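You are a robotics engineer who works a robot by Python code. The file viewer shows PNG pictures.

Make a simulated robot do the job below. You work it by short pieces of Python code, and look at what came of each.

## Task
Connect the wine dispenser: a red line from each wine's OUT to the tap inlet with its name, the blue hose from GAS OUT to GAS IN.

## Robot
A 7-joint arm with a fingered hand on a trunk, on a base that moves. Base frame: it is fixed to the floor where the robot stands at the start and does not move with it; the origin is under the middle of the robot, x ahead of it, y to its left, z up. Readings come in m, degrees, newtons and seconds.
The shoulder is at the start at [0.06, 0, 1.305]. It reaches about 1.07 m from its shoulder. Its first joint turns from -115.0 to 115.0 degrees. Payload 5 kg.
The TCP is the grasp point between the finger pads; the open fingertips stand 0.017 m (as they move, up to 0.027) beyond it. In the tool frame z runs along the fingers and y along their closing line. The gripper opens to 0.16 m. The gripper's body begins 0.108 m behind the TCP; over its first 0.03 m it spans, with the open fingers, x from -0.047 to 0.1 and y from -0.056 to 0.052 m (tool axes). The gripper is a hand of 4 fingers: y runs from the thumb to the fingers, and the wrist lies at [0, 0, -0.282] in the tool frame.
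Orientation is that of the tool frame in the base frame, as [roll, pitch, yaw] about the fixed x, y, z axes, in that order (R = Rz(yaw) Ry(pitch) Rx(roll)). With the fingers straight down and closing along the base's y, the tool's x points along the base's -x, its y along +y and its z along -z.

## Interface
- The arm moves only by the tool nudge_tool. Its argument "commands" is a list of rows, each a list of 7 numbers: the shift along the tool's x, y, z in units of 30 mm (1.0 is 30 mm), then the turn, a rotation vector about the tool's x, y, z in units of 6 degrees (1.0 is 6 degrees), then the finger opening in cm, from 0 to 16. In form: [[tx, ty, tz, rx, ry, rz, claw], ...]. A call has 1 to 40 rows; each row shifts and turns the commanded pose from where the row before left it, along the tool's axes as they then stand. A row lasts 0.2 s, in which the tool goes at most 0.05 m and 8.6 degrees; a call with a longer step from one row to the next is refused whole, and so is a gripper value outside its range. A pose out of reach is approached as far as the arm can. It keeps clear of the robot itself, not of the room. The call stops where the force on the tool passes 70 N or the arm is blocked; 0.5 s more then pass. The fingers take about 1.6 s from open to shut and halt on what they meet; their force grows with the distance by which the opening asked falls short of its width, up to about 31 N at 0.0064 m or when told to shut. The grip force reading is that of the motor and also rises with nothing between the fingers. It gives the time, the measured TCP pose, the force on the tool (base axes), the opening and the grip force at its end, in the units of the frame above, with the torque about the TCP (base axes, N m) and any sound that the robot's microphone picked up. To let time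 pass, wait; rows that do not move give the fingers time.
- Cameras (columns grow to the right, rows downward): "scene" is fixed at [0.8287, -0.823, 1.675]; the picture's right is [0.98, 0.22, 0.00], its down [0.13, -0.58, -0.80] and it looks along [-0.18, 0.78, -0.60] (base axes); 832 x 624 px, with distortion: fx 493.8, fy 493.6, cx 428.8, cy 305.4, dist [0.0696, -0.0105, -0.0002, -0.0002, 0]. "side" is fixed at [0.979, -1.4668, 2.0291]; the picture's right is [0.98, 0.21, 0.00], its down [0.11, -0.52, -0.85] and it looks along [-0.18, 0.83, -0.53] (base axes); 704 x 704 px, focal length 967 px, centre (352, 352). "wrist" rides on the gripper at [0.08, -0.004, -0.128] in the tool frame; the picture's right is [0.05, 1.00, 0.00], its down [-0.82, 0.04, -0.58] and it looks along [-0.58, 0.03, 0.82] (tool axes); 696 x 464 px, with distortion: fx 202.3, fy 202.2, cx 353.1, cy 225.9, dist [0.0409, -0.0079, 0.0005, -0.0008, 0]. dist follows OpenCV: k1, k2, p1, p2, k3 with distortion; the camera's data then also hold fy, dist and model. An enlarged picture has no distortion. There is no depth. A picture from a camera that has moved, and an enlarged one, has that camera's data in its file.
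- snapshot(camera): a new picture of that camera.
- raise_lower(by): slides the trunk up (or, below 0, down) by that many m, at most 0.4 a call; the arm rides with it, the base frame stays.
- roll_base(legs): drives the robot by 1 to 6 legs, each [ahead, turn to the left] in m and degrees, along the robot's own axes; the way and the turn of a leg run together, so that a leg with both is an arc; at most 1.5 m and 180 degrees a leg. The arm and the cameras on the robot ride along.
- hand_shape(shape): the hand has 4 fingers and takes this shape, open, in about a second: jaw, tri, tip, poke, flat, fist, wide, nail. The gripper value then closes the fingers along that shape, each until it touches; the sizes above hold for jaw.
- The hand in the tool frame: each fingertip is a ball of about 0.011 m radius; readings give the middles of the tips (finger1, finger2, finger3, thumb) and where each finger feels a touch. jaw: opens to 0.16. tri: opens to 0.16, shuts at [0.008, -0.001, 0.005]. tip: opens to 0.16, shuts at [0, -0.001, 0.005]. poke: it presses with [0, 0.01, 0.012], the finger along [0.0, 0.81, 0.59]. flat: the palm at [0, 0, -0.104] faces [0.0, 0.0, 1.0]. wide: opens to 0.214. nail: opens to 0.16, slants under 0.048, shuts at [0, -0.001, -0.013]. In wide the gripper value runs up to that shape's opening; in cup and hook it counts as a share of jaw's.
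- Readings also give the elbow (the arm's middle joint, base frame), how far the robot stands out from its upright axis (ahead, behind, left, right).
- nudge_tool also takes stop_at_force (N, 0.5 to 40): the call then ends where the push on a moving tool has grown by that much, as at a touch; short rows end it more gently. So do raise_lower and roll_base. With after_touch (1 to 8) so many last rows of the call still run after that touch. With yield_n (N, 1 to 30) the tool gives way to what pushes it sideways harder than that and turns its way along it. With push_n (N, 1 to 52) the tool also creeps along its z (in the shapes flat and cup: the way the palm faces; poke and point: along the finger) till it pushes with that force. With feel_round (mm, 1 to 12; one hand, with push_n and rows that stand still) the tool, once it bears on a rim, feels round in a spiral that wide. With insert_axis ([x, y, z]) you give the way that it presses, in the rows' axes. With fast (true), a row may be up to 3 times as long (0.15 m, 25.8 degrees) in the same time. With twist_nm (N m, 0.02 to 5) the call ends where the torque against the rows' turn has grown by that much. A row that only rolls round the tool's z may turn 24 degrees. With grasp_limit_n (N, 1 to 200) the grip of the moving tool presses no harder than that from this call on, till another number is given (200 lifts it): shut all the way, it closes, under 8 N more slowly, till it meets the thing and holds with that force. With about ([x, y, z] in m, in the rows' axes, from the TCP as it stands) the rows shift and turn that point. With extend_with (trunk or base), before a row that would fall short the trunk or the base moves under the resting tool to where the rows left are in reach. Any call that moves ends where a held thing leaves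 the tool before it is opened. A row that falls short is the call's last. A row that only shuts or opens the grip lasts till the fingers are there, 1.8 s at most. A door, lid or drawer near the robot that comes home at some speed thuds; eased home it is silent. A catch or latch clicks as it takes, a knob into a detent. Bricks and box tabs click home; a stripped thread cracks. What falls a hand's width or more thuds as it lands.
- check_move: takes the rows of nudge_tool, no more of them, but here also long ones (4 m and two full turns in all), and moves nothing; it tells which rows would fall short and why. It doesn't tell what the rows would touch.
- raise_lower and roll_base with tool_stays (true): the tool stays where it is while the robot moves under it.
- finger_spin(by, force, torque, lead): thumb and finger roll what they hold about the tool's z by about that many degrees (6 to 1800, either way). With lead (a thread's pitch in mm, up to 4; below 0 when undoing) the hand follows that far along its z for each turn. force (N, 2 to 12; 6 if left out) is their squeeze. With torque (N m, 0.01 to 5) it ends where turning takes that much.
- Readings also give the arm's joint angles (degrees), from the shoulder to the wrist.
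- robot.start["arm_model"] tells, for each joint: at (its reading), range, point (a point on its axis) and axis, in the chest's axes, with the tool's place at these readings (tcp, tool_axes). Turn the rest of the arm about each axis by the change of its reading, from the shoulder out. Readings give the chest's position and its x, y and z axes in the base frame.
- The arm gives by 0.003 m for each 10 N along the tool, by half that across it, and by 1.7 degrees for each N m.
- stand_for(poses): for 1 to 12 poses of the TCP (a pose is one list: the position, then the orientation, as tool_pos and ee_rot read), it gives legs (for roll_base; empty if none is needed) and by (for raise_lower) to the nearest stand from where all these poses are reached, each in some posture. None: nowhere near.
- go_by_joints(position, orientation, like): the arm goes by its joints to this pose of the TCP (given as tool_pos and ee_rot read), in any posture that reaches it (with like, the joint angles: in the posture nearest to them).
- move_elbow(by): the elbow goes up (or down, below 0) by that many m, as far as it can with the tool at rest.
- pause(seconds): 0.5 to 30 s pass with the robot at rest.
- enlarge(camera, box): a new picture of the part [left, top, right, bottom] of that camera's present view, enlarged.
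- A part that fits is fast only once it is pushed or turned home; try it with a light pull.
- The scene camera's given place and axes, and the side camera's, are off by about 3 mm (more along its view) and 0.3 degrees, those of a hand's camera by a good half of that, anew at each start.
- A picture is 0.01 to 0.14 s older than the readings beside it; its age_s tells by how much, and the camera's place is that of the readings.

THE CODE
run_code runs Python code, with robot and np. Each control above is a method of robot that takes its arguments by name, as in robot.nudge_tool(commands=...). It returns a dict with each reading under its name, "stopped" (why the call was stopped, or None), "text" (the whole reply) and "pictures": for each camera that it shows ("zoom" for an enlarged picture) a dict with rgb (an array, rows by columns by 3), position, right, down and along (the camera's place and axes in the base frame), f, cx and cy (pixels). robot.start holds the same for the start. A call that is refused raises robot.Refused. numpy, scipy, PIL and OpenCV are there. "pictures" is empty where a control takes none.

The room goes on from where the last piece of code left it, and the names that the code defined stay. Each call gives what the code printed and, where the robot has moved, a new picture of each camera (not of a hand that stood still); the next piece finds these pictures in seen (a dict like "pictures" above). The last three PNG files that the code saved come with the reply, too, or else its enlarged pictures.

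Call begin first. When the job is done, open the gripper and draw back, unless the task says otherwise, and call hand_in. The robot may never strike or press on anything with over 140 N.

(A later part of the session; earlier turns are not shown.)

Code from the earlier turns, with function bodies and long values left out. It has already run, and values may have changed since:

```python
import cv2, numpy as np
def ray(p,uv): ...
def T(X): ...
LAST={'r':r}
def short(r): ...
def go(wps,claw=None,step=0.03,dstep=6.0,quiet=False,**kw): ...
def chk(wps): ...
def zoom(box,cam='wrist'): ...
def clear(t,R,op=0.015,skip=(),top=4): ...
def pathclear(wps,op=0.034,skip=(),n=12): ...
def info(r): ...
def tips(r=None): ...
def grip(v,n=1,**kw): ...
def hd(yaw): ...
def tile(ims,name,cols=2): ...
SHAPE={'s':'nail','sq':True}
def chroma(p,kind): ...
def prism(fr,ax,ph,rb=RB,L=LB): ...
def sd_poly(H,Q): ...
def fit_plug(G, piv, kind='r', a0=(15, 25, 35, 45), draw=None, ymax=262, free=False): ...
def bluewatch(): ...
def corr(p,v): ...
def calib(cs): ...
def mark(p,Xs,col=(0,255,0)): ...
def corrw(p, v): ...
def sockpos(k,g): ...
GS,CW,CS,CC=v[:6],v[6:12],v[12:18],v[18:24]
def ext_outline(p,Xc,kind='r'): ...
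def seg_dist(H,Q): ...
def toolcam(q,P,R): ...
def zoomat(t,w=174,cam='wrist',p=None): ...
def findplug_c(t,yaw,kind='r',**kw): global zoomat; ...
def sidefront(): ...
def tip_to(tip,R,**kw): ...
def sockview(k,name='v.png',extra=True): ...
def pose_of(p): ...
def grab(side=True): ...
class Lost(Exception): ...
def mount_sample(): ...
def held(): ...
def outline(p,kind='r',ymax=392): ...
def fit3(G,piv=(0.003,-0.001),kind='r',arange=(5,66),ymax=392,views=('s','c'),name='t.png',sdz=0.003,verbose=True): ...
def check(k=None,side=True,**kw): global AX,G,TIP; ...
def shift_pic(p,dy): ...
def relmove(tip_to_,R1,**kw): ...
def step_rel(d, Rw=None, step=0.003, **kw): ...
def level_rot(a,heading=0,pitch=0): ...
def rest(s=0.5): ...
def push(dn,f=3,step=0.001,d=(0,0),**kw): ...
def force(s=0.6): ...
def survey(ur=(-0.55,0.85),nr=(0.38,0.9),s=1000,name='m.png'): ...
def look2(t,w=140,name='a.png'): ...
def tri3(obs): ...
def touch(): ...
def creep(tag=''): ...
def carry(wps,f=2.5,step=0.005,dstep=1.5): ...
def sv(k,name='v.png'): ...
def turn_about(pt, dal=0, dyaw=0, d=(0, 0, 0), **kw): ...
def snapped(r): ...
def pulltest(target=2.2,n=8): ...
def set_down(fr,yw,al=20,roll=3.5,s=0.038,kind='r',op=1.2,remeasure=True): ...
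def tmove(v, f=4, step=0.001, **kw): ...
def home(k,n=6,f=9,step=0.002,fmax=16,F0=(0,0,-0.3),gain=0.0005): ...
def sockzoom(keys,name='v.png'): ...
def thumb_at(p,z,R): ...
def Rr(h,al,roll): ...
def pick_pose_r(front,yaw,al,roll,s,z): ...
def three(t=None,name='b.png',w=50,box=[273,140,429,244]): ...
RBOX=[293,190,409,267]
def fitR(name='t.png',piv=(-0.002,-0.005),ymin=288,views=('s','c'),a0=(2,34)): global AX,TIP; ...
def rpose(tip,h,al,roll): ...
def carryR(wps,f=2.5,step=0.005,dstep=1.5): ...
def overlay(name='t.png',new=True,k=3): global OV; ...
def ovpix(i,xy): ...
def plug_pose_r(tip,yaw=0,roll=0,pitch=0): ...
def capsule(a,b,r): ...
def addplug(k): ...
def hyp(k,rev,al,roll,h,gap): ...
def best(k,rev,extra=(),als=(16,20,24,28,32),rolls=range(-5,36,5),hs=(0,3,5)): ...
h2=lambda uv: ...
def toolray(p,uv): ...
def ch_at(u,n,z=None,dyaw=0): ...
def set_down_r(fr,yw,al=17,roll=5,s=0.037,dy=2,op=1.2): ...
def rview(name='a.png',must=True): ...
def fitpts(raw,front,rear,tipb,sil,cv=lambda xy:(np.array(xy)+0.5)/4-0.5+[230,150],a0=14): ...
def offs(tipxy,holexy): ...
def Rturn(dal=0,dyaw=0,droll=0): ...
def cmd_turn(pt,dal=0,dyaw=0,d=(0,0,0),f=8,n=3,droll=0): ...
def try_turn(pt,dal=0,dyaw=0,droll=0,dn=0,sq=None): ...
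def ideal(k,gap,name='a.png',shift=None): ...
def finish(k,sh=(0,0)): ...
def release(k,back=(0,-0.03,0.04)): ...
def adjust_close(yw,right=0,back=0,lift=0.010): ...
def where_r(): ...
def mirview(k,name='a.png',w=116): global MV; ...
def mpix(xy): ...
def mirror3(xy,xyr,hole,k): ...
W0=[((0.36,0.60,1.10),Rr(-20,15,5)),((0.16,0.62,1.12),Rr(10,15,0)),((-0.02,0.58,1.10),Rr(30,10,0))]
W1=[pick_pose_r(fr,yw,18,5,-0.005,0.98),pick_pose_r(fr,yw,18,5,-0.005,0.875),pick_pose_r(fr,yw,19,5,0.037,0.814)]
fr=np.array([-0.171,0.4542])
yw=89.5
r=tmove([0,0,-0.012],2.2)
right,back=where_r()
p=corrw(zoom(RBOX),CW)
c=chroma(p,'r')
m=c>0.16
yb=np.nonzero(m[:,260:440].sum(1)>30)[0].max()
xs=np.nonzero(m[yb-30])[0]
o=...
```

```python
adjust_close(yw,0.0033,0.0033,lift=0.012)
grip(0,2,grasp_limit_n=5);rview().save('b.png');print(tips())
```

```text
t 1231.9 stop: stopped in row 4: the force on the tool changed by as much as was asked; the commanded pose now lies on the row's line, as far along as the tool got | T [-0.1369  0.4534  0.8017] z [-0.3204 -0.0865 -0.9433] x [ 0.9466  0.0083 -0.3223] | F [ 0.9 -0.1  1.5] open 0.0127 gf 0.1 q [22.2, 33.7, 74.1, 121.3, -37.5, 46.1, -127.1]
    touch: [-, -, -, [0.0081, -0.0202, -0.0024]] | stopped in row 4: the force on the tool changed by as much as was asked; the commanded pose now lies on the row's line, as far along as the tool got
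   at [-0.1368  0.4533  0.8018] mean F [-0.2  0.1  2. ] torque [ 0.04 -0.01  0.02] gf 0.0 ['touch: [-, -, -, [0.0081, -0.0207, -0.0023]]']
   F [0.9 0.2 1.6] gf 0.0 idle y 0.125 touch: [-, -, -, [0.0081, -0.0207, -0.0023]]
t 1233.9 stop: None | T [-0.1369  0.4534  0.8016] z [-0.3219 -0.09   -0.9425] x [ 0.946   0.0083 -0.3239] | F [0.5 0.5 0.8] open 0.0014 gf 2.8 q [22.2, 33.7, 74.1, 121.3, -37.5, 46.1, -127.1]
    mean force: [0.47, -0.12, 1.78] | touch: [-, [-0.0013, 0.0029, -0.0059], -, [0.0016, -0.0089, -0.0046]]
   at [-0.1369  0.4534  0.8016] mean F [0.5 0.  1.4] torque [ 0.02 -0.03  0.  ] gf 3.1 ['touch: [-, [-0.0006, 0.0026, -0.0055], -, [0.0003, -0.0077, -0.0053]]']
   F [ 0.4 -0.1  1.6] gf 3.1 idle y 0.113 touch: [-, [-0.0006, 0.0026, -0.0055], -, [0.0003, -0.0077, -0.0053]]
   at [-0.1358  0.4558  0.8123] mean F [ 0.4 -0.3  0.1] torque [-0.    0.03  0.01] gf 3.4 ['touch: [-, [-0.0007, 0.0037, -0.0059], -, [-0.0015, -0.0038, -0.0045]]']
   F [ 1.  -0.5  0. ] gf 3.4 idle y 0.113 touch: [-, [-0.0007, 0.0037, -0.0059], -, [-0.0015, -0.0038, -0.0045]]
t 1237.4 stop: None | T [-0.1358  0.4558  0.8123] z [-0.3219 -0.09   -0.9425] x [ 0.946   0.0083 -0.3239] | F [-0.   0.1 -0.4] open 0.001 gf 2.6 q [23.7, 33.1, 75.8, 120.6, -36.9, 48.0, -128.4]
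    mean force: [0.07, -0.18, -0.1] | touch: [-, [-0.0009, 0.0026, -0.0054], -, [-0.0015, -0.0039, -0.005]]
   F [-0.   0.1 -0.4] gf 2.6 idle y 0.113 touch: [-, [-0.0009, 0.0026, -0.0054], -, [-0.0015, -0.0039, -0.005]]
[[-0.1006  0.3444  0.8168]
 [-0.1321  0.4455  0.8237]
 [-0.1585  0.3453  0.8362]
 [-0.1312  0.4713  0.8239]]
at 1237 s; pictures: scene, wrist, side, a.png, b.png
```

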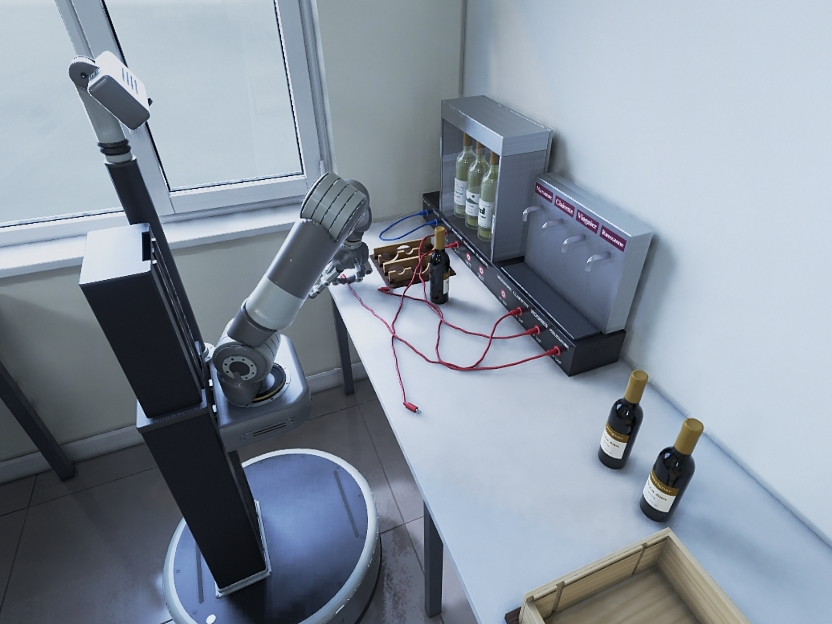

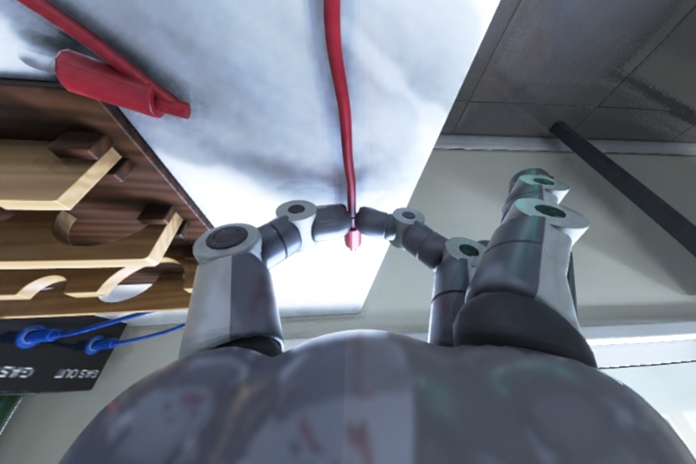

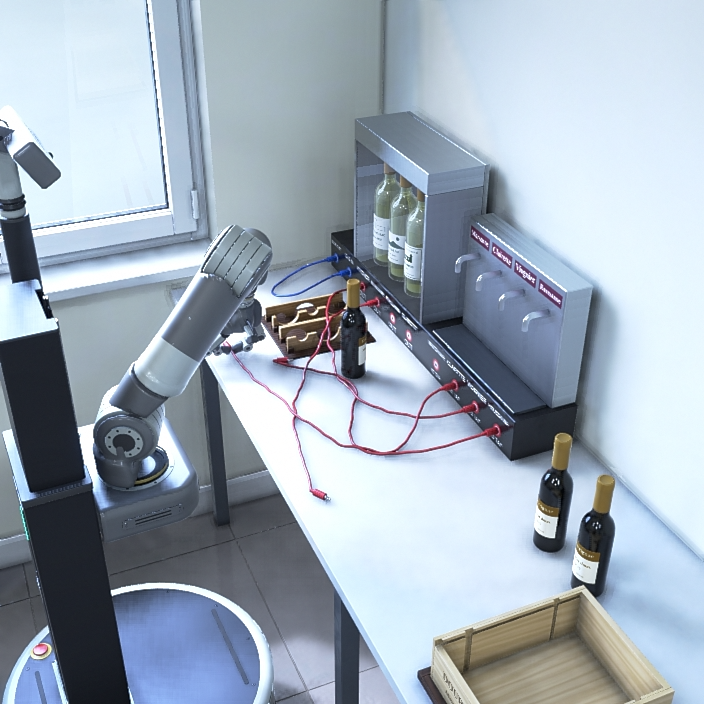

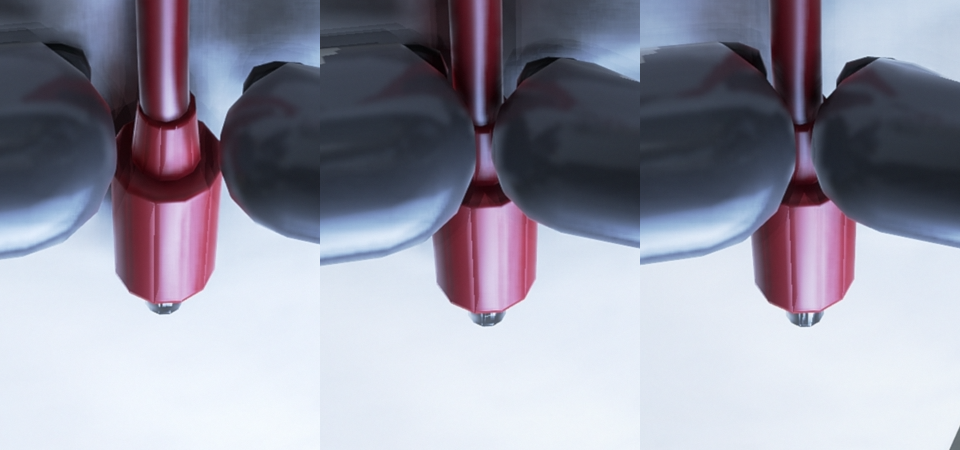

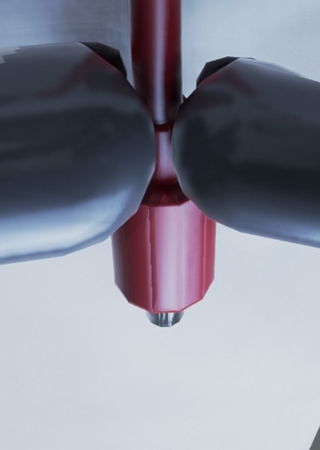

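```python
SHAPE['sq']=0.5
for roll in (5,-10,20):
  for h in (70,50,35,20,0):
    row=[]
    for n in (0.52,0.56,0.60,0.64,0.68,0.72,0.76,0.79):
        z=0.875;um=None
        for u in np.arange(0.0,-0.2,-0.005):
            c=clear((u,n,z),Rr(h,25,roll),0.0,top=1)[0]
            if c[0]>8: um=u;break
        row.append('%7.3f'%um if um is not None else '%7s'%c[1][:6])
    print('roll',roll,'h',h,' '.join(row))
print(hyp('RO',True,17,20,5,0.004)[0])
for al in (15,17,19,22):
  for roll in (10,15,20,25):
    print(al,roll,clear(*hyp('RO',True,al,roll,3,0.001),0.0,top=3))
```

```text
roll 5 h 70   0.000   0.000  -0.040  -0.075  -0.100  -0.150  -0.145     cab
roll 5 h 50   0.000   0.000   0.000  -0.070  -0.090  -0.100  -0.125  -0.125
roll 5 h 35   0.000   0.000   0.000  -0.065  -0.080  -0.090  -0.085  -0.100
roll 5 h 20   0.000   0.000   0.000  -0.010  -0.085  -0.080  -0.080  -0.065
roll 5 h 0   0.000   0.000   0.000   0.000  -0.065  -0.080  -0.060  -0.055
roll -10 h 70   0.000   0.000   0.000  -0.055  -0.080  board2  board2  board2
roll -10 h 50   0.000   0.000   0.000  -0.055  -0.070  -0.180  -0.180  -0.180
roll -10 h 35   0.000   0.000   0.000  -0.045  -0.155  -0.155  -0.155  -0.155
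roll -10 h 20   0.000   0.000   0.000  -0.020  -0.135  -0.135  -0.135  -0.190
roll -10 h 0   0.000   0.000   0.000  -0.010  -0.170  -0.170  -0.170  -0.170
roll 20 h 70   0.000   0.000  -0.070  -0.115  -0.145  -0.160  -0.065     cab
roll 20 h 50   0.000   0.000   0.000  -0.095  -0.120  -0.125  -0.145  -0.035
roll 20 h 35   0.000   0.000   0.000  -0.080  -0.105  -0.120  -0.115  -0.125
roll 20 h 20   0.000   0.000   0.000  -0.035  -0.090  -0.105  -0.110  -0.090
roll 20 h 0   0.000   0.000   0.000   0.000  -0.070  -0.090  -0.090  -0.085
[-0.0898  0.803   0.8335]
15 10 [(-4.5, 'board2', 'f1'), (0.9, 'board4', 'f2'), (13.7, 'cabV', 'f1')]
15 15 [(0.9, 'board4', 'f2'), (5.3, 'board2', 'f1'), (15.2, 'cab', 'box')]
15 20 [(1.0, 'board4', 'f2'), (14.6, 'cab', 'box'), (14.8, 'board2', 'f1')]
15 25 [(1.1, 'board4', 'f2'), (3.2, 'bottle', 'wrist'), (14.1, 'cab', 'box')]
17 10 [(-5.5, 'board2', 'f1'), (0.6, 'board4', 'f2'), (13.6, 'cabV', 'f1')]
17 15 [(0.6, 'board4', 'f2'), (4.2, 'board2', 'f1'), (16.6, 'board3', 'f2')]
17 20 [(0.7, 'board4', 'f2'), (9.8, 'bottle', 'wrist'), (13.8, 'board2', 'f1')]
17 25 [(-4.2, 'bottle', 'wrist'), (0.8, 'board4', 'f2'), (17.4, 'plate', 'thumb')]
19 10 [(-6.6, 'board2', 'f1'), (0.4, 'board4', 'f2'), (13.5, 'board3', 'f2')]
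19 15 [(0.3, 'board4', 'f2'), (3.1, 'board2', 'f1'), (16.4, 'board3', 'f2')]
19 20 [(0.4, 'board4', 'f2'), (4.1, 'bottle', 'wrist'), (12.7, 'board2', 'f1')]
19 25 [(-11.0, 'bottle', 'wrist'), (0.5, 'board4', 'f2'), (17.2, 'plate', 'thumb')]
22 10 [(-8.2, 'board2', 'f1'), (-0.0, 'board4', 'f2'), (13.1, 'board3', 'f2')]
22 15 [(-0.1, 'board4', 'f2'), (1.6, 'board2', 'f1'), (15.8, 'bottle', 'wrist')]
22 20 [(-2.8, 'bottle', 'wrist'), (-0.0, 'board4', 'f2'), (11.2, 'board2', 'f1')]
22 25 [(-19.8, 'bottle', 'wrist'), (0.1, 'board4', 'f2'), (16.9, 'plate', 'thumb')]
at 1237 s; pictures: none, as the robot has not moved
```

```python
W=[((-0.132,0.465,0.84),Rr(90,22,5)),((-0.115,0.50,0.865),Rr(85,27,5)),((-0.095,0.55,0.878),Rr(75,30,5)),((-0.085,0.595,0.88),Rr(60,30,5))]
W2=[((-0.088,0.64,0.88),Rr(45,30,5)),((-0.098,0.70,0.88),Rr(28,28,7)),((-0.094,0.755,0.875),Rr(15,24,10)),((-0.091,0.79,0.865),Rr(6,20,15))]
pathclear(W+W2,0.0);chk(W+W2)
ims=carryR(W);tile(ims,'a.png',4);short(LAST['r']);info(LAST['r'])
```

```text
clear [(14.4, 'table', 'thumb'), (41.7, 'table', 'thumb'), (32.2, 'board4', 'thumb'), (34.4, 'board4', 'thumb'), (23.9, 'bottle', 'thumb'), (19.4, 'bottle', 'thumb'), (18.5, 'bottle', 'palm'), (18.3, 'bottle', 'palm')]
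every row is in reach
fingertips at the last pose, as now bent (base frame): [[0.495, 0.594, 0.89], [0.582, 0.534, 0.879], [0.542, 0.626, 0.909], [0.598, 0.515, 0.875]]
[-0.13   0.464  0.842]   F [-0.2  0.4 -0.9] gf 3.3 idle y 0.113 touch: [-, [-0.0019, 0.0025, -0.0062], -, [-0.0003, -0.0041, -0.0063]]
[-0.117  0.499  0.866]   F [0.2 0.2 0.3] gf 2.7 idle y 0.113 touch: [-, [-0.005, 0.0031, -0.0038], -, [-0.0059, -0.0047, -0.0033]]
[-0.094  0.549  0.876]   F [ 0.1 -0.2  0.2] gf 3.0 idle y 0.113 touch: [-, [-0.0046, 0.0026, -0.0032], -, [-0.0066, -0.0054, -0.0034]]
[-0.087  0.596  0.88 ]   F [-0.5  0.1 -0.1] gf 3.2 idle y 0.113 touch: [-, [-0.0051, 0.0032, -0.0032], -, [-0.0067, -0.0053, -0.0024]]
t 1247.2 stop: None | T [-0.0867  0.5964  0.8802] z [-0.4666  0.1836 -0.8652] x [ 0.73   -0.4723 -0.4939] | F [-0.5  0.1 -0.1] open 0.0003 gf 3.2 q [41.1, 27.9, 78.4, 117.1, -27.8, 37.2, -113.2]
    touch: [-, [-0.0051, 0.0032, -0.0032], -, [-0.0067, -0.0053, -0.0024]]
   elbow [0.3254 0.3197 1.2869] chest [0.2393 0.0897 0.9475] head [0.2155, -0.1459, 37.4]
at 1247 s; pictures: scene, wrist, side, a.png
```

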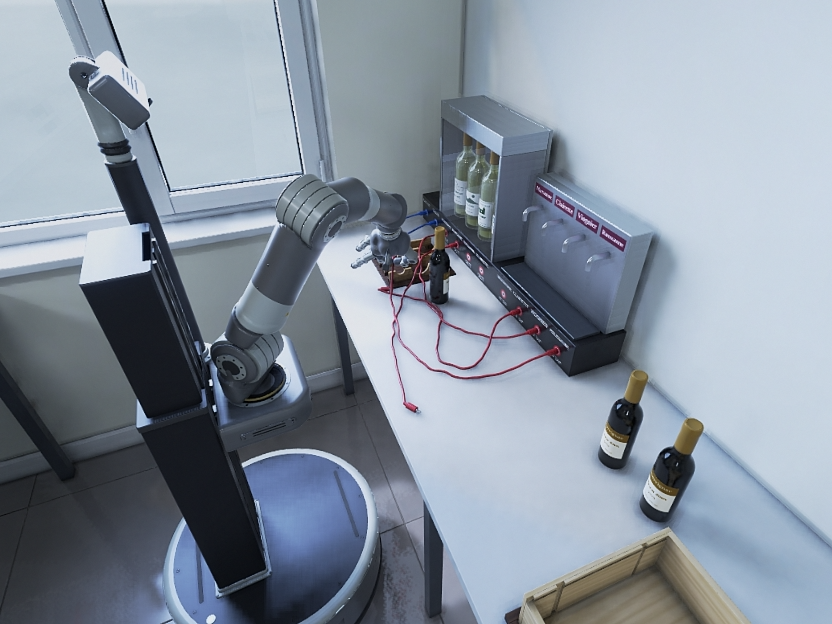

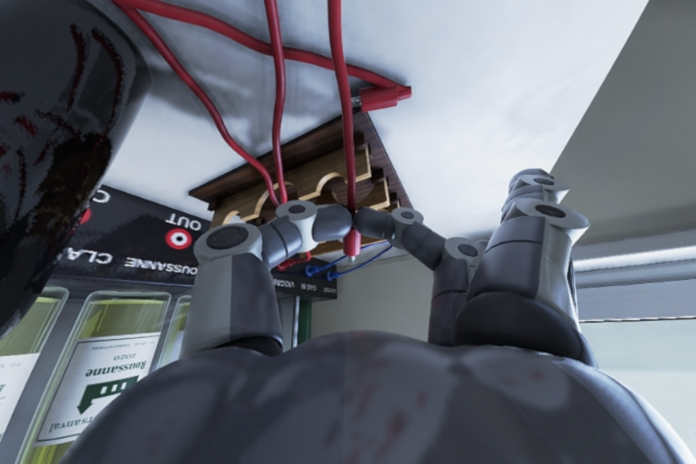

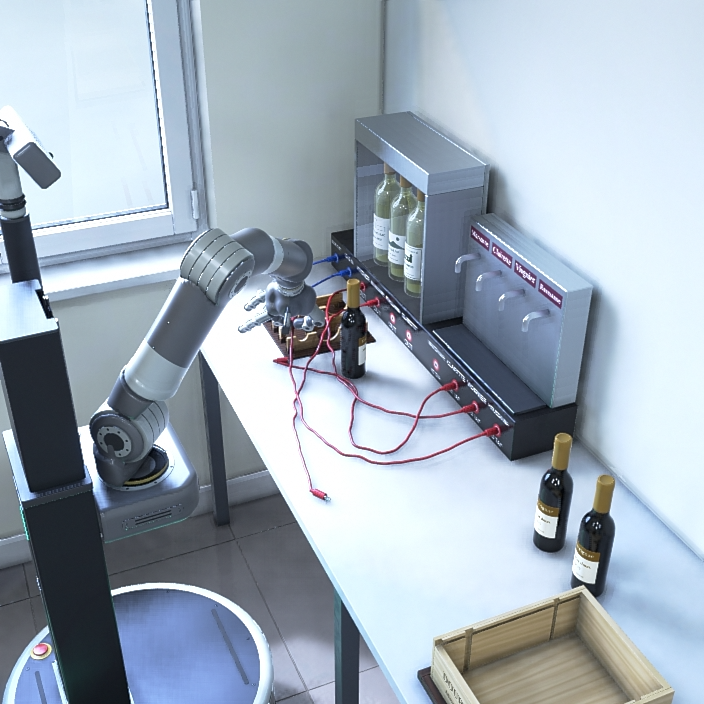

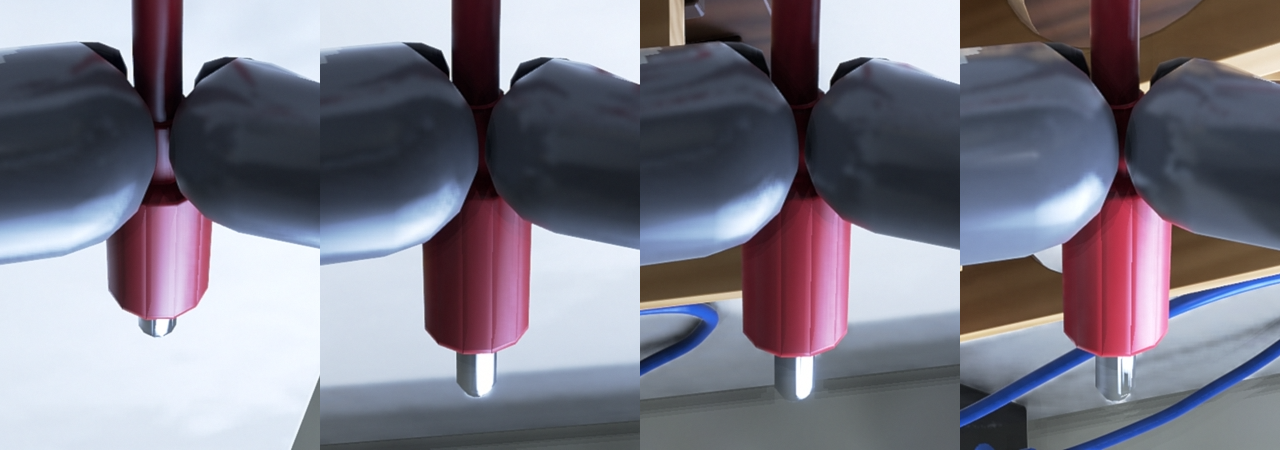

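```python
W=[((-0.088,0.597,0.878),Rr(58,37,5)),((-0.089,0.598,0.876),Rr(55,44,5)),((-0.09,0.60,0.875),Rr(52,50,5))]
w=pathclear(W,0.0);chk(W)
if min(w)[0]>8:
    ims=carryR(W);tile(ims,'a.png',4);short(LAST['r'])
for al in (40,45,50):
  for h in (45,30,15,0):
    row=[]
    for n in (0.60,0.64,0.68,0.72,0.76,0.79):
        z=0.872;um=None
        for u in np.arange(-0.04,-0.2,-0.005):
            c=clear((u,n,z),Rr(h,al,5),0.0,top=1)[0]
            if c[0]>6: um=u;break
        row.append('%7.3f'%um if um is not None else '%7s'%c[1][:6])
    print('al',al,'h',h,' '.join(row))
```

```text
clear [(32.5, 'board4', 'f2'), (29.6, 'board4', 'f2'), (27.6, 'board4', 'f2')]
every row is in reach
fingertips at the last pose, as now bent (base frame): [[0.322, 0.402, 0.866], [0.428, 0.412, 0.883], [0.33, 0.44, 0.911], [0.452, 0.409, 0.883]]
[-0.088  0.596  0.879]   F [-0.6 -0.5  0.8] gf 3.6 idle y 0.113 touch: [-, [-0.0051, 0.0032, -0.0026], -, [-0.0068, -0.0051, -0.0029]]
[-0.088  0.601  0.875]   F [ 0.7 -0.7 -0.5] gf 3.4 idle y 0.113 touch: [-, [-0.0052, 0.0032, -0.0023], -, [-0.0061, -0.0049, -0.0032]]
[-0.091  0.597  0.876]   F [ 0.2 -0.3 -0.3] gf 3.2 idle y 0.113 touch: [-, [-0.0052, 0.0025, -0.003], -, [-0.0054, -0.0051, -0.0036]]
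t 1252.1 stop: None | T [-0.0908  0.5971  0.8764] z [-0.6364  0.4289 -0.6411] x [ 0.466  -0.4485 -0.7627] | F [ 0.2 -0.3 -0.3] open 0.0003 gf 3.2 q [51.1, 24.8, 82.3, 134.2, -17.1, -2.9, -98.6]
    touch: [-, [-0.0052, 0.0025, -0.003], -, [-0.0054, -0.0051, -0.0036]]
al 40 h 45  -0.040  -0.070  -0.085  -0.120  -0.125  -0.140
al 40 h 30  -0.040  -0.040  -0.085  -0.090  -0.110  -0.105
al 40 h 15  -0.040  -0.040  -0.070  -0.085  -0.085  -0.085
al 40 h 0  -0.040  -0.040  -0.045  -0.075  -0.070  -0.060
al 45 h 45  -0.040  -0.070  -0.090  -0.125  -0.135  -0.160
al 45 h 30  -0.040  -0.040  -0.085  -0.090  -0.110  -0.115
al 45 h 15  -0.040  -0.040  -0.070  -0.085  -0.080  -0.120
al 45 h 0  -0.040  -0.040  -0.040  -0.075  -0.070  -0.060
al 50 h 45  -0.040  -0.070  -0.090  -0.125  -0.140  -0.170
al 50 h 30  -0.040  -0.040  -0.085  -0.090  -0.115  -0.120
al 50 h 15  -0.040  -0.040  -0.065  -0.085  -0.080  -0.125
al 50 h 0  -0.040  -0.040  -0.040  -0.075  -0.115  -0.060
at 1252 s; pictures: scene, wrist, side, a.png
```

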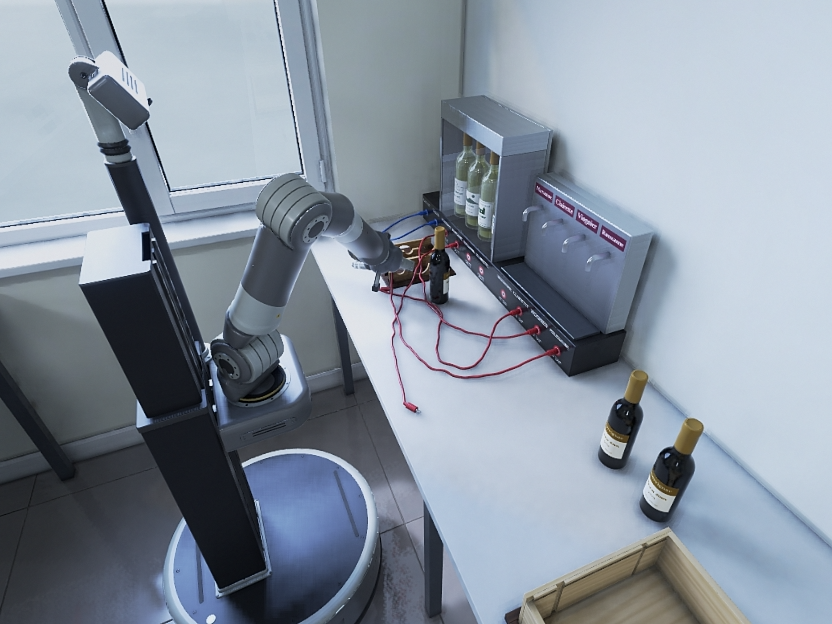

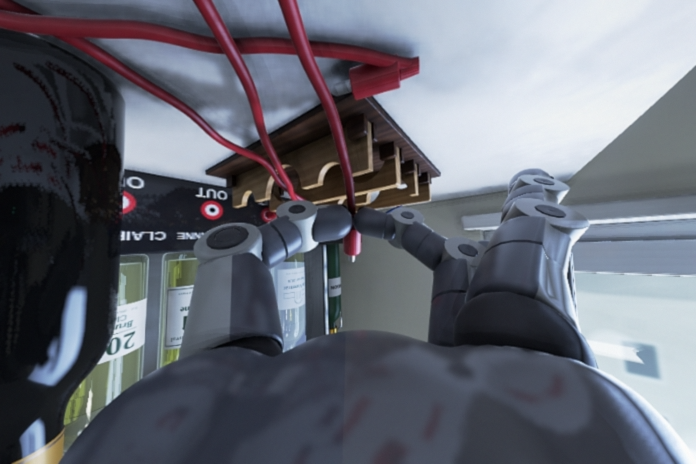

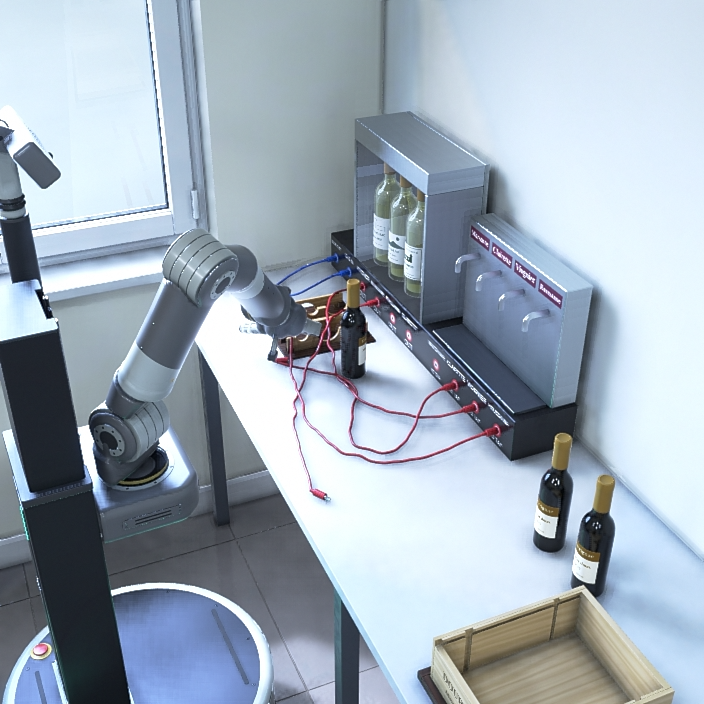

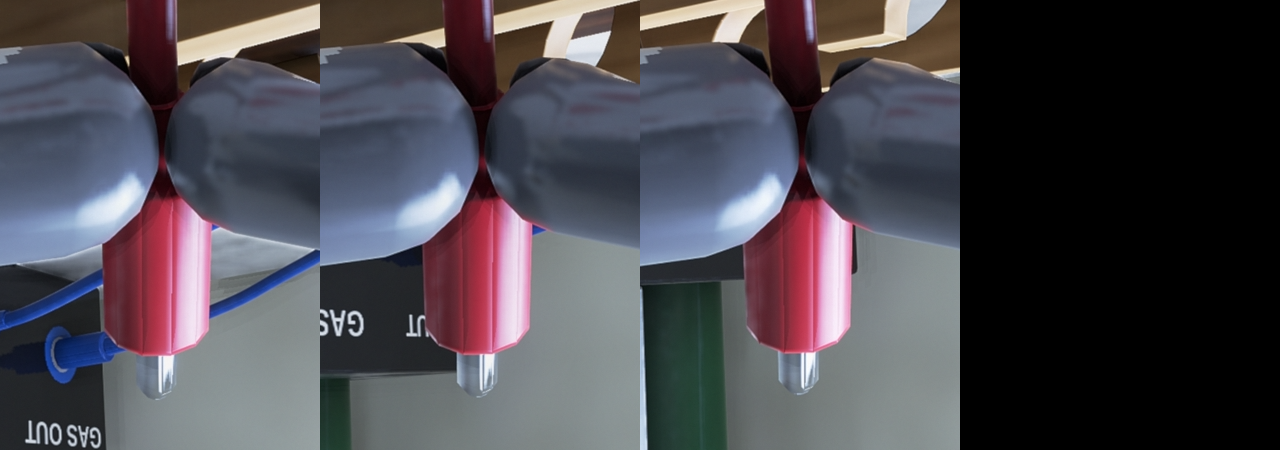

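```python
W=[((-0.10,0.56,0.872),Rr(62,48,6)),((-0.112,0.52,0.855),Rr(72,46,7)),((-0.115,0.51,0.838),Rr(76,44,8)),((-0.115,0.508,0.826),Rr(76,42,9))]
w=pathclear(W,0.0);chk(W)
if min(w)[0]>4:
    ims=carryR(W);tile(ims,'a.png',4);short(LAST['r']);print(tips())
```

```text
clear [(26.2, 'board4', 'thumb'), (20.4, 'board4', 'thumb'), (22.6, 'board4', 'thumb'), (20.1, 'board4', 'thumb')]
every row is in reach
fingertips at the last pose, as now bent (base frame): [[0.252, 0.323, 0.827], [0.343, 0.379, 0.835], [0.243, 0.368, 0.866], [0.366, 0.385, 0.833]]
[-0.101  0.563  0.871]   F [ 0.1  1.2 -0.6] gf 2.9 idle y 0.113 touch: [-, [-0.0057, 0.0027, -0.0031], -, [-0.0046, -0.0043, -0.0025]]
[-0.11   0.519  0.855]   F [ 0.3  0.6 -0.2] gf 3.1 idle y 0.113 touch: [-, [-0.004, 0.0032, -0.0032], -, [-0.0046, -0.0041, -0.0037]]
[-0.116  0.51   0.837]   F [0.  0.6 0. ] gf 3.2 idle y 0.113 touch: [-, [-0.005, 0.0027, -0.003], -, [-0.0042, -0.004, -0.0037]]
[-0.115  0.508  0.826]   F [-0.2  0.1  0. ] gf 3.0 idle y 0.113 touch: [-, [-0.0051, 0.0034, -0.0031], -, [-0.0041, -0.0045, -0.0046]]
t 1259.1 stop: None | T [-0.115   0.5077  0.8265] z [-0.678   0.0534 -0.7331] x [ 0.6944 -0.2806 -0.6626] | F [-0.2  0.1  0. ] open 0.0003 gf 3.0 q [46.1, 43.0, 83.7, 131.7, -29.9, 19.5, -118.3]
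    touch: [-, [-0.0051, 0.0034, -0.0031], -, [-0.0041, -0.0045, -0.0046]]
[[-0.1169  0.3908  0.8273]
 [-0.1096  0.4973  0.8358]
 [-0.1592  0.4093  0.8674]
 [-0.1017  0.5204  0.834 ]]
at 1259 s; pictures: scene, wrist, side, a.png
```

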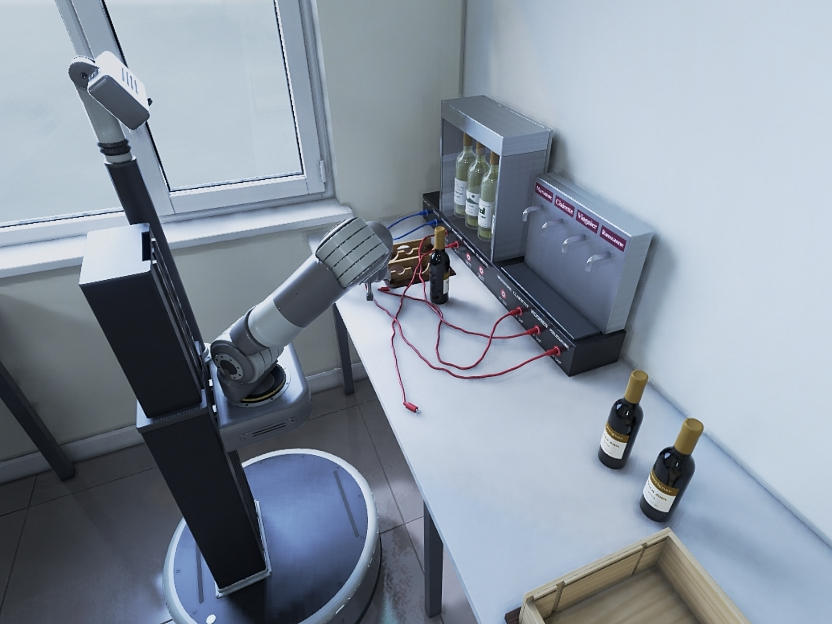

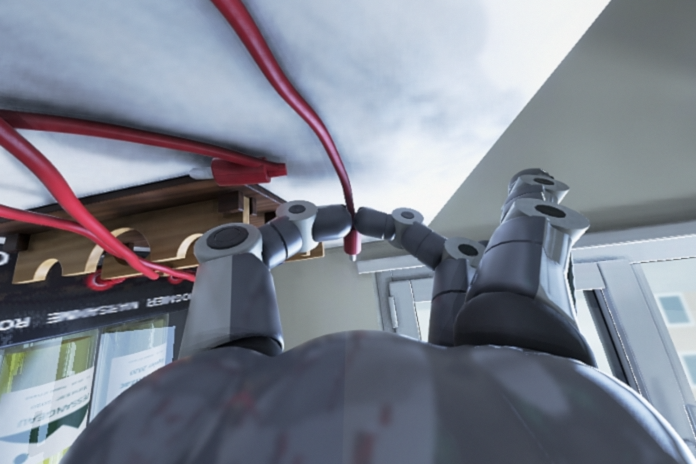

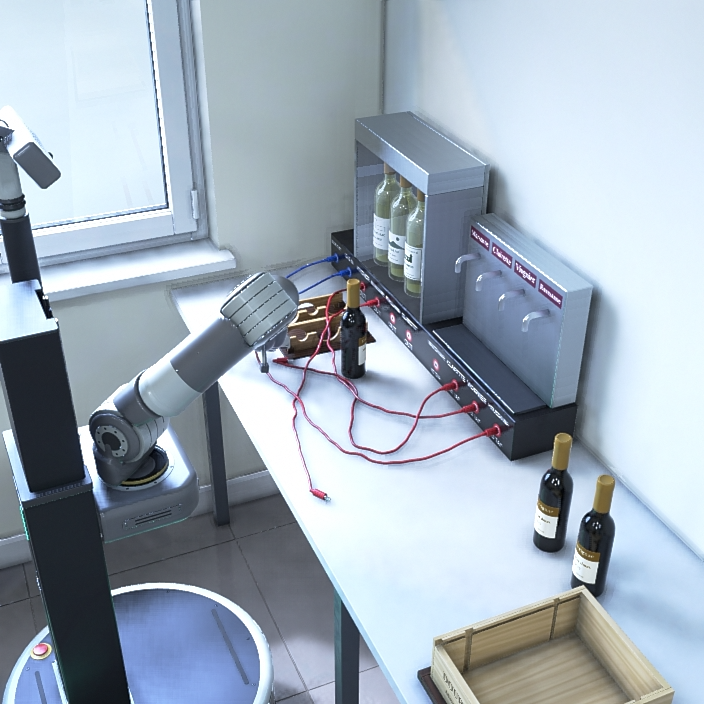

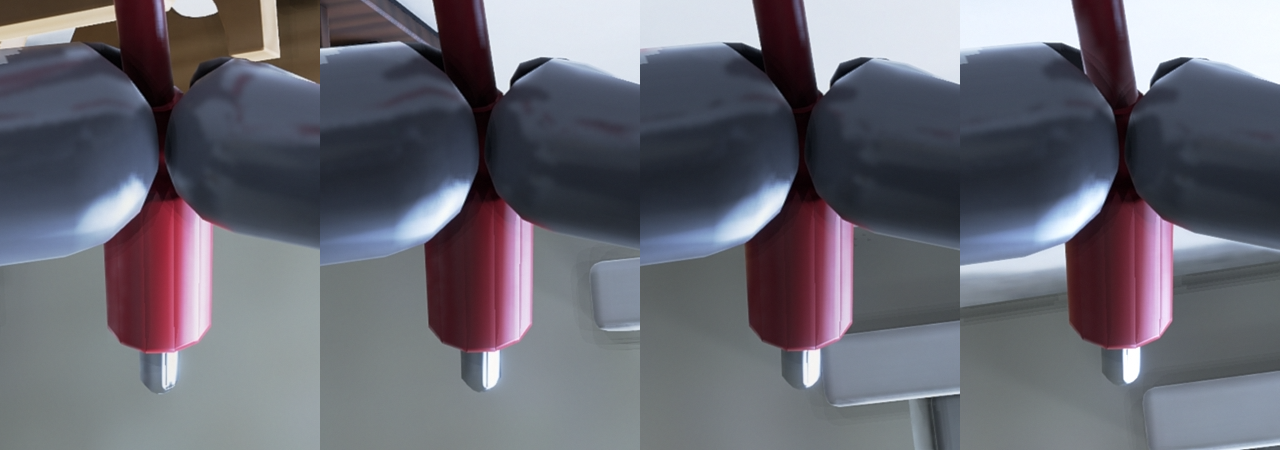

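```python
ims=[]
grip(0,3,grasp_limit_n=2);ims.append(rview())
rest(1.0);ims.append(rview())
tmove([0,0,-0.006],2);ims.append(rview())
rest(1.0);ims.append(rview())
tile(ims,'a.png',4);print(tips())
```

```text
t 1260.2 stop: None | T [-0.1148  0.5078  0.8266] z [-0.6772  0.0512 -0.734 ] x [ 0.6955 -0.281  -0.6613] | F [-0.5  0.7  0.5] open 0.0004 gf 2.5 q [46.1, 43.0, 83.7, 131.7, -29.9, 19.6, -118.3]
    mean force: [0.05, 0.46, 0.18] | touch: [-, [-0.0051, 0.0032, -0.0027], -, [-0.0044, -0.004, -0.0034]]
   F [-0.5  0.7  0.5] gf 2.5 idle y 0.114 touch: [-, [-0.0051, 0.0032, -0.0027], -, [-0.0044, -0.004, -0.0034]]
   F [0.1 0.  0.9] gf 2.7 idle y 0.112 touch: [-, [-0.0057, 0.0028, -0.0032], -, [-0.0032, -0.005, -0.0037]]
   F [-0.4 -0.4 -0.7] gf 1.7 idle y 0.112 touch: [-, [-0.005, 0.0026, -0.003], -, [-0.0041, -0.0057, -0.0042]]
   F [-0.3 -0.2  0.1] gf 2.2 idle y 0.112 touch: [-, [-0.0055, 0.0031, -0.0027], -, [-0.0041, -0.0048, -0.0041]]
[[-0.1173  0.3912  0.8235]
 [-0.1087  0.4971  0.8313]
 [-0.1571  0.4055  0.8642]
 [-0.1008  0.5203  0.8295]]
at 1264 s; pictures: scene, wrist, side, a.png
```

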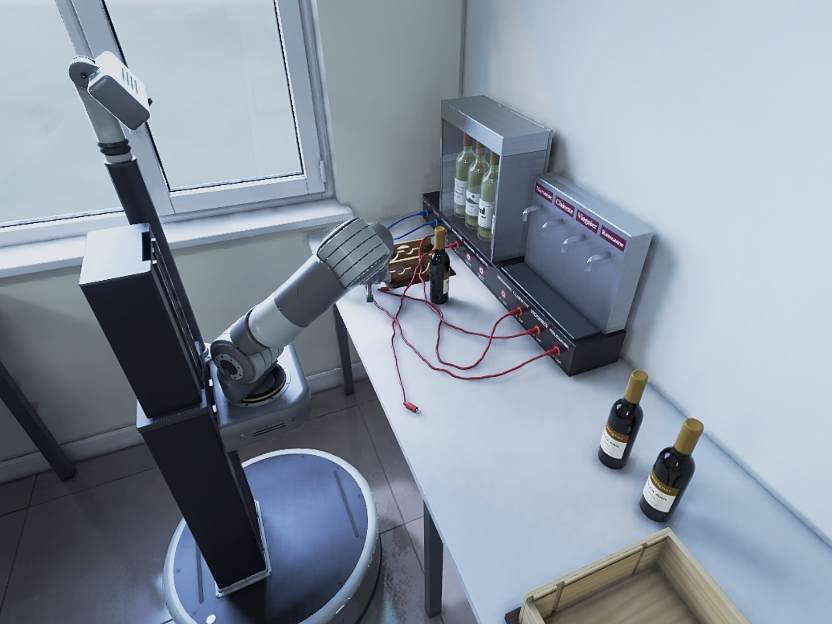

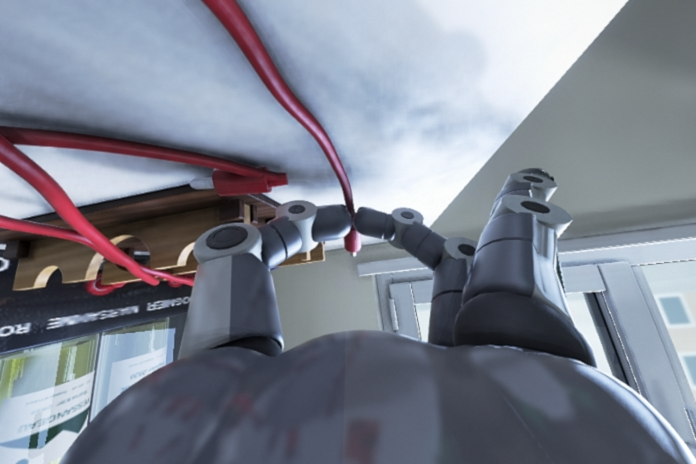

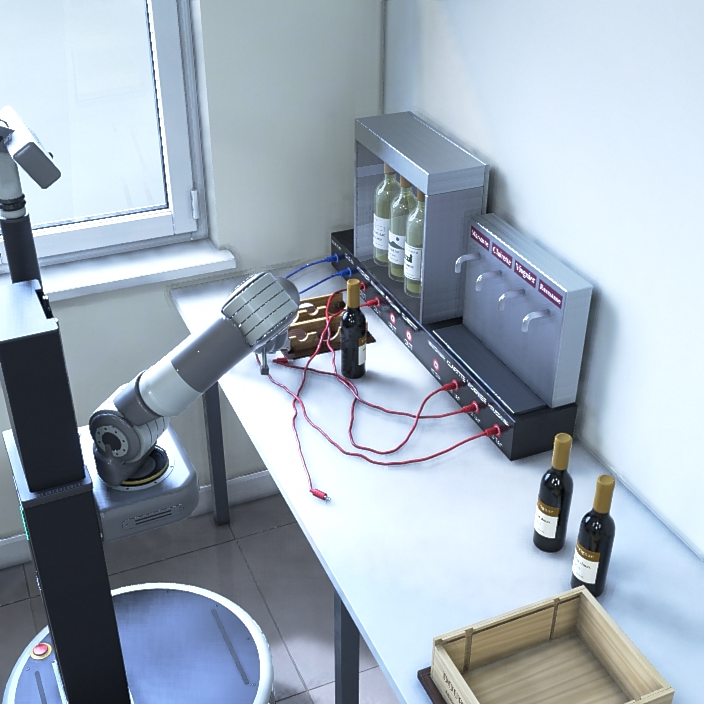

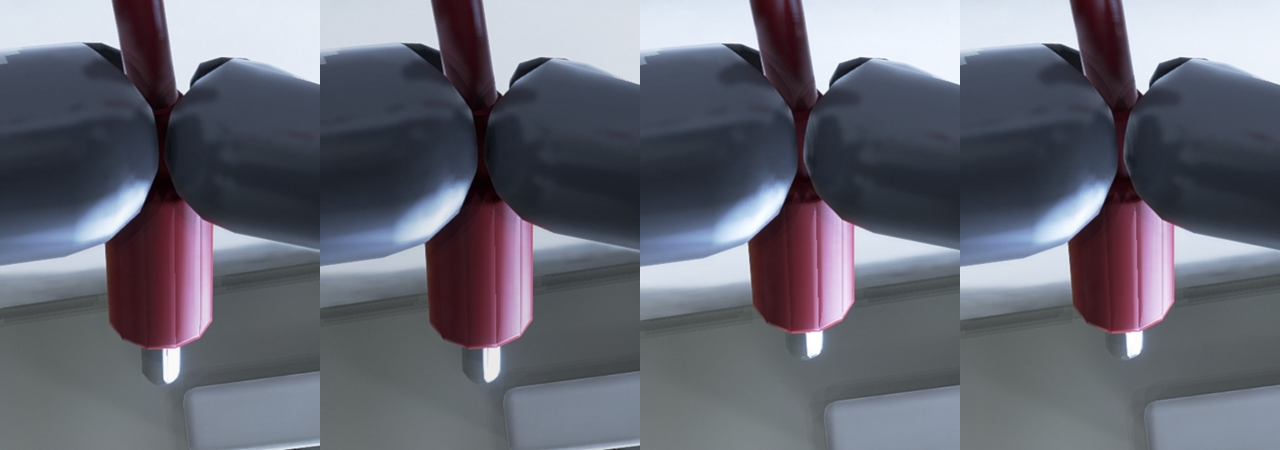

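```python
W=[((-0.125,0.503,0.818),Rr(84,32,7)),((-0.132,0.50,0.812),Rr(88,22,5.5)),((-0.133,0.50,0.808),Rr(88,20,5))]
w=pathclear(W,0.0,skip=('table',));chk(W)
ims=carryR(W);rest();print(tips())
r=tmove([0,0,-0.009],2.0);force();ims.append(rview());tile(ims,'a.png',4);print(tips());print(where_r())
```

```text
clear [(9.4, 'board4', 'thumb'), (9.4, 'board4', 'thumb'), (14.2, 'board4', 'thumb')]
every row is in reach
fingertips at the last pose, as now bent (base frame): [[0.252, 0.31, 0.811], [0.324, 0.39, 0.818], [0.221, 0.357, 0.833], [0.345, 0.402, 0.818]]
[-0.126  0.503  0.815]   F [ 0.8 -0.4  0. ] gf 1.7 idle y 0.112 touch: [-, [-0.0037, 0.0031, -0.0027], -, [-0.0037, -0.0048, -0.0039]]
[-0.132  0.5    0.813]   F [ 0.5  0.5 -0.7] gf 2.3 idle y 0.112 touch: [-, [-0.0034, 0.0028, -0.0029], -, [-0.0045, -0.0047, -0.0044]]
[-0.132  0.498  0.809]   F [-0.6 -0.5  0. ] gf 2.2 idle y 0.112 touch: [-, [-0.0045, 0.0029, -0.0026], -, [-0.0042, -0.0055, -0.0036]]
[[-0.1066  0.3847  0.8129]
 [-0.1283  0.4888  0.8198]
 [-0.1608  0.3862  0.8353]
 [-0.1264  0.5133  0.8202]]
t 1272.1 stop: stopped in row 10: the force on the tool changed by as much as was asked; the commanded pose now lies on the row's line, as far along as the tool got | T [-0.1325  0.5003  0.8002] z [-0.3458 -0.0685 -0.9358] x [ 0.9377 -0.0606 -0.342 ] | F [-0.   1.   1.7] open 0.0005 gf 1.4 q [23.2, 37.7, 72.4, 117.0, -40.9, 47.5, -126.2]
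    touch: [-, [-0.0036, 0.0029, -0.0031], -, [-0.003, -0.0062, -0.0035]] | stopped in row 10: the force on the tool changed by as much as was asked; the commanded pose now lies on the row's line, as far along as the tool got
   at [-0.1325  0.5004  0.8002] mean F [-0.3 -0.1  0.4] torque [ 0.02 -0.03  0.  ] gf 2.3 ['touch: [-, [-0.0042, 0.003, -0.0033], -, [-0.0034, -0.0067, -0.0039]]']
   F [ 0.1 -1.3  0.3] gf 2.3 idle y 0.112 touch: [-, [-0.0042, 0.003, -0.0033], -, [-0.0034, -0.0067, -0.0039]]
[[-0.1068  0.387   0.8043]
 [-0.1286  0.491   0.8112]
 [-0.1611  0.3884  0.8266]
 [-0.1266  0.5155  0.8117]]
numpy/_core/fromnumeric.py:3860: RuntimeWarning: Mean of empty slice.
  return _methods._mean(a, axis=axis, dtype=dtype,
numpy/_core/_methods.py:144: RuntimeWarning: invalid value encountered in scalar divide
  ret = ret.dtype.type(ret / rcount)
cable x nan front y 367
(np.float64(nan), np.float64(-0.0025581395348837207))
at 1273 s; pictures: scene, wrist, side, a.png
```

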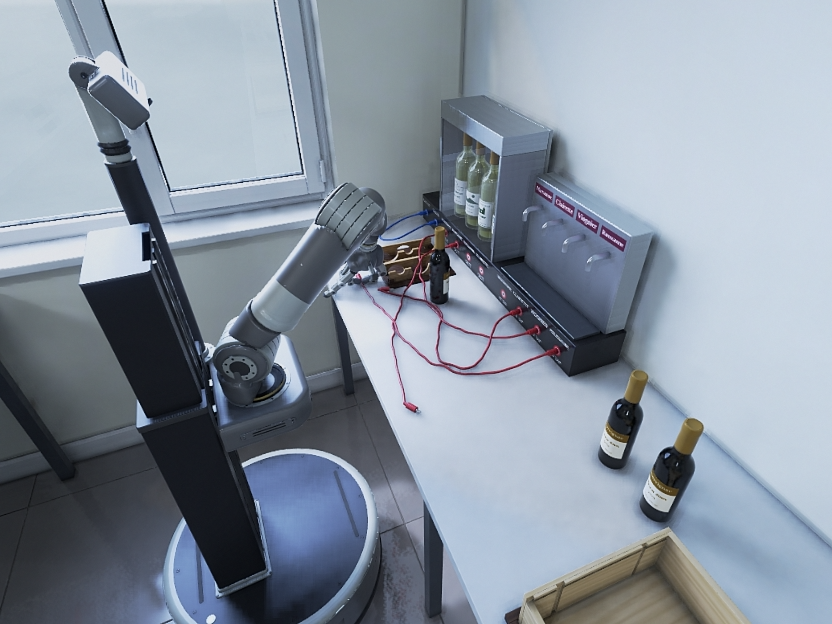

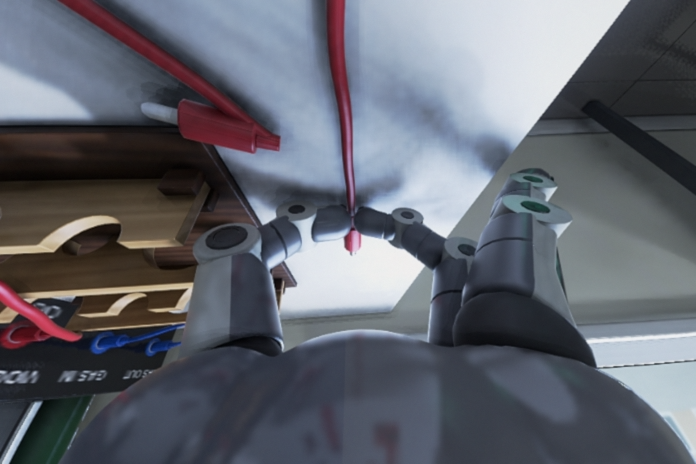

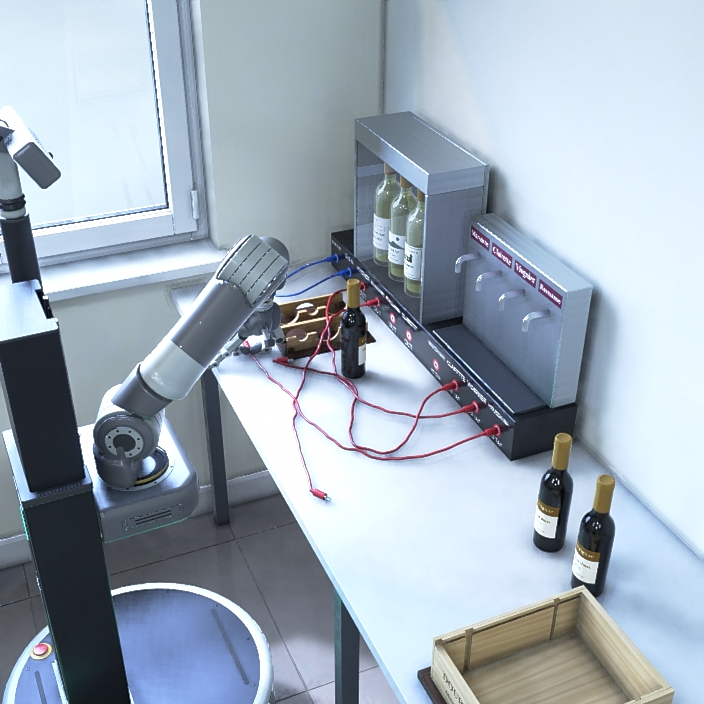

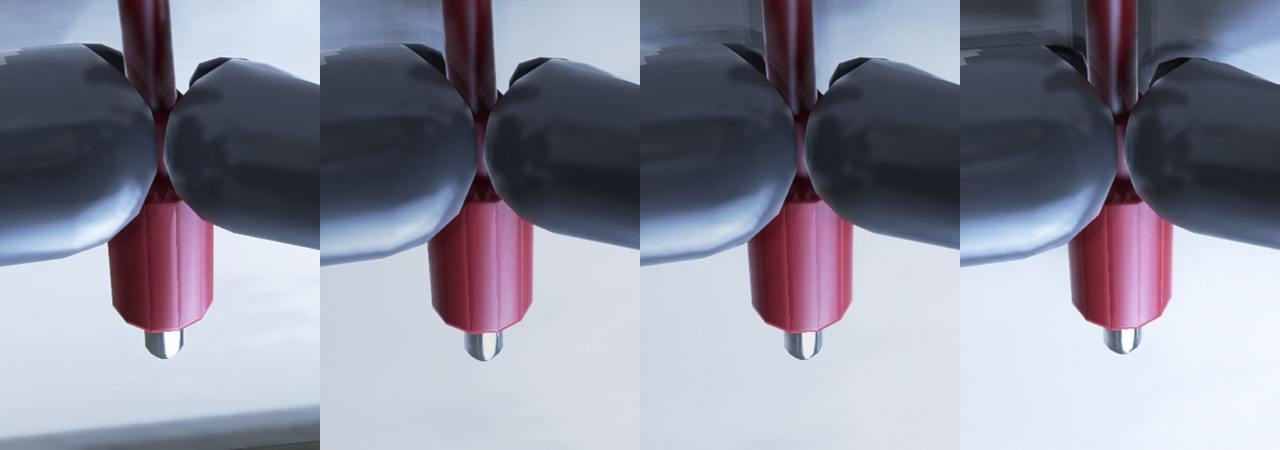

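```python
grip(1.2,3);force();SHAPE['sq']=False
r=tmove([0,0,-0.003],2.0);force();print(tips());print(where_r());rview().save('a.png')
```

```text
t 1274.1 stop: None | T [-0.1325  0.5002  0.8006] z [-0.3474 -0.0684 -0.9352] x [ 0.9371 -0.0606 -0.3437] | F [-0.7 -0.3  1.8] open 0.0119 gf 0.0 q [23.3, 37.7, 72.5, 117.0, -40.9, 47.5, -126.2]
    mean force: [-0.08, -0.08, 0.86] | touch: [-, -, -, [0.0077, -0.0198, -0.0028]]
   at [-0.1325  0.5002  0.8006] mean F [ 0.2 -0.7  1.7] torque [0.06 0.   0.01] gf 0.1 ['touch: [-, -, -, [0.0082, -0.0193, -0.0032]]']
t 1275.8 stop: stopped in row 3: the force on the tool changed by as much as was asked; the commanded pose now lies on the row's line, as far along as the tool got | T [-0.1337  0.5001  0.8028] z [-0.3473 -0.0666 -0.9354] x [ 0.9371 -0.0606 -0.3437] | F [0.7 1.  2.9] open 0.0116 gf 0.0 q [23.3, 37.6, 72.5, 117.0, -40.8, 47.5, -126.1]
    touch: [-, -, -, [0.0081, -0.0206, -0.0017]] | stopped in row 3: the force on the tool changed by as much as was asked; the commanded pose now lies on the row's line, as far along as the tool got
   at [-0.1341  0.5003  0.8025] mean F [0.6 0.2 2.8] torque [ 0.08 -0.07 -0.03] gf 0.1 ['touch: [-, -, -, [0.0076, -0.0192, -0.0024]]']
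[[-0.106   0.3778  0.8144]
 [-0.1306  0.4848  0.8149]
 [-0.1619  0.3789  0.8371]
 [-0.1284  0.52    0.8139]]
cable x 348.5 front y 340
(np.float64(0.0016233766233766235), np.float64(0.0037209302325581397))
   F [0.5 0.4 2.5] gf 0.1 idle y 0.122 touch: [-, -, -, [0.0076, -0.0192, -0.0024]]
at 1276 s; pictures: scene, wrist, side, a.png
```

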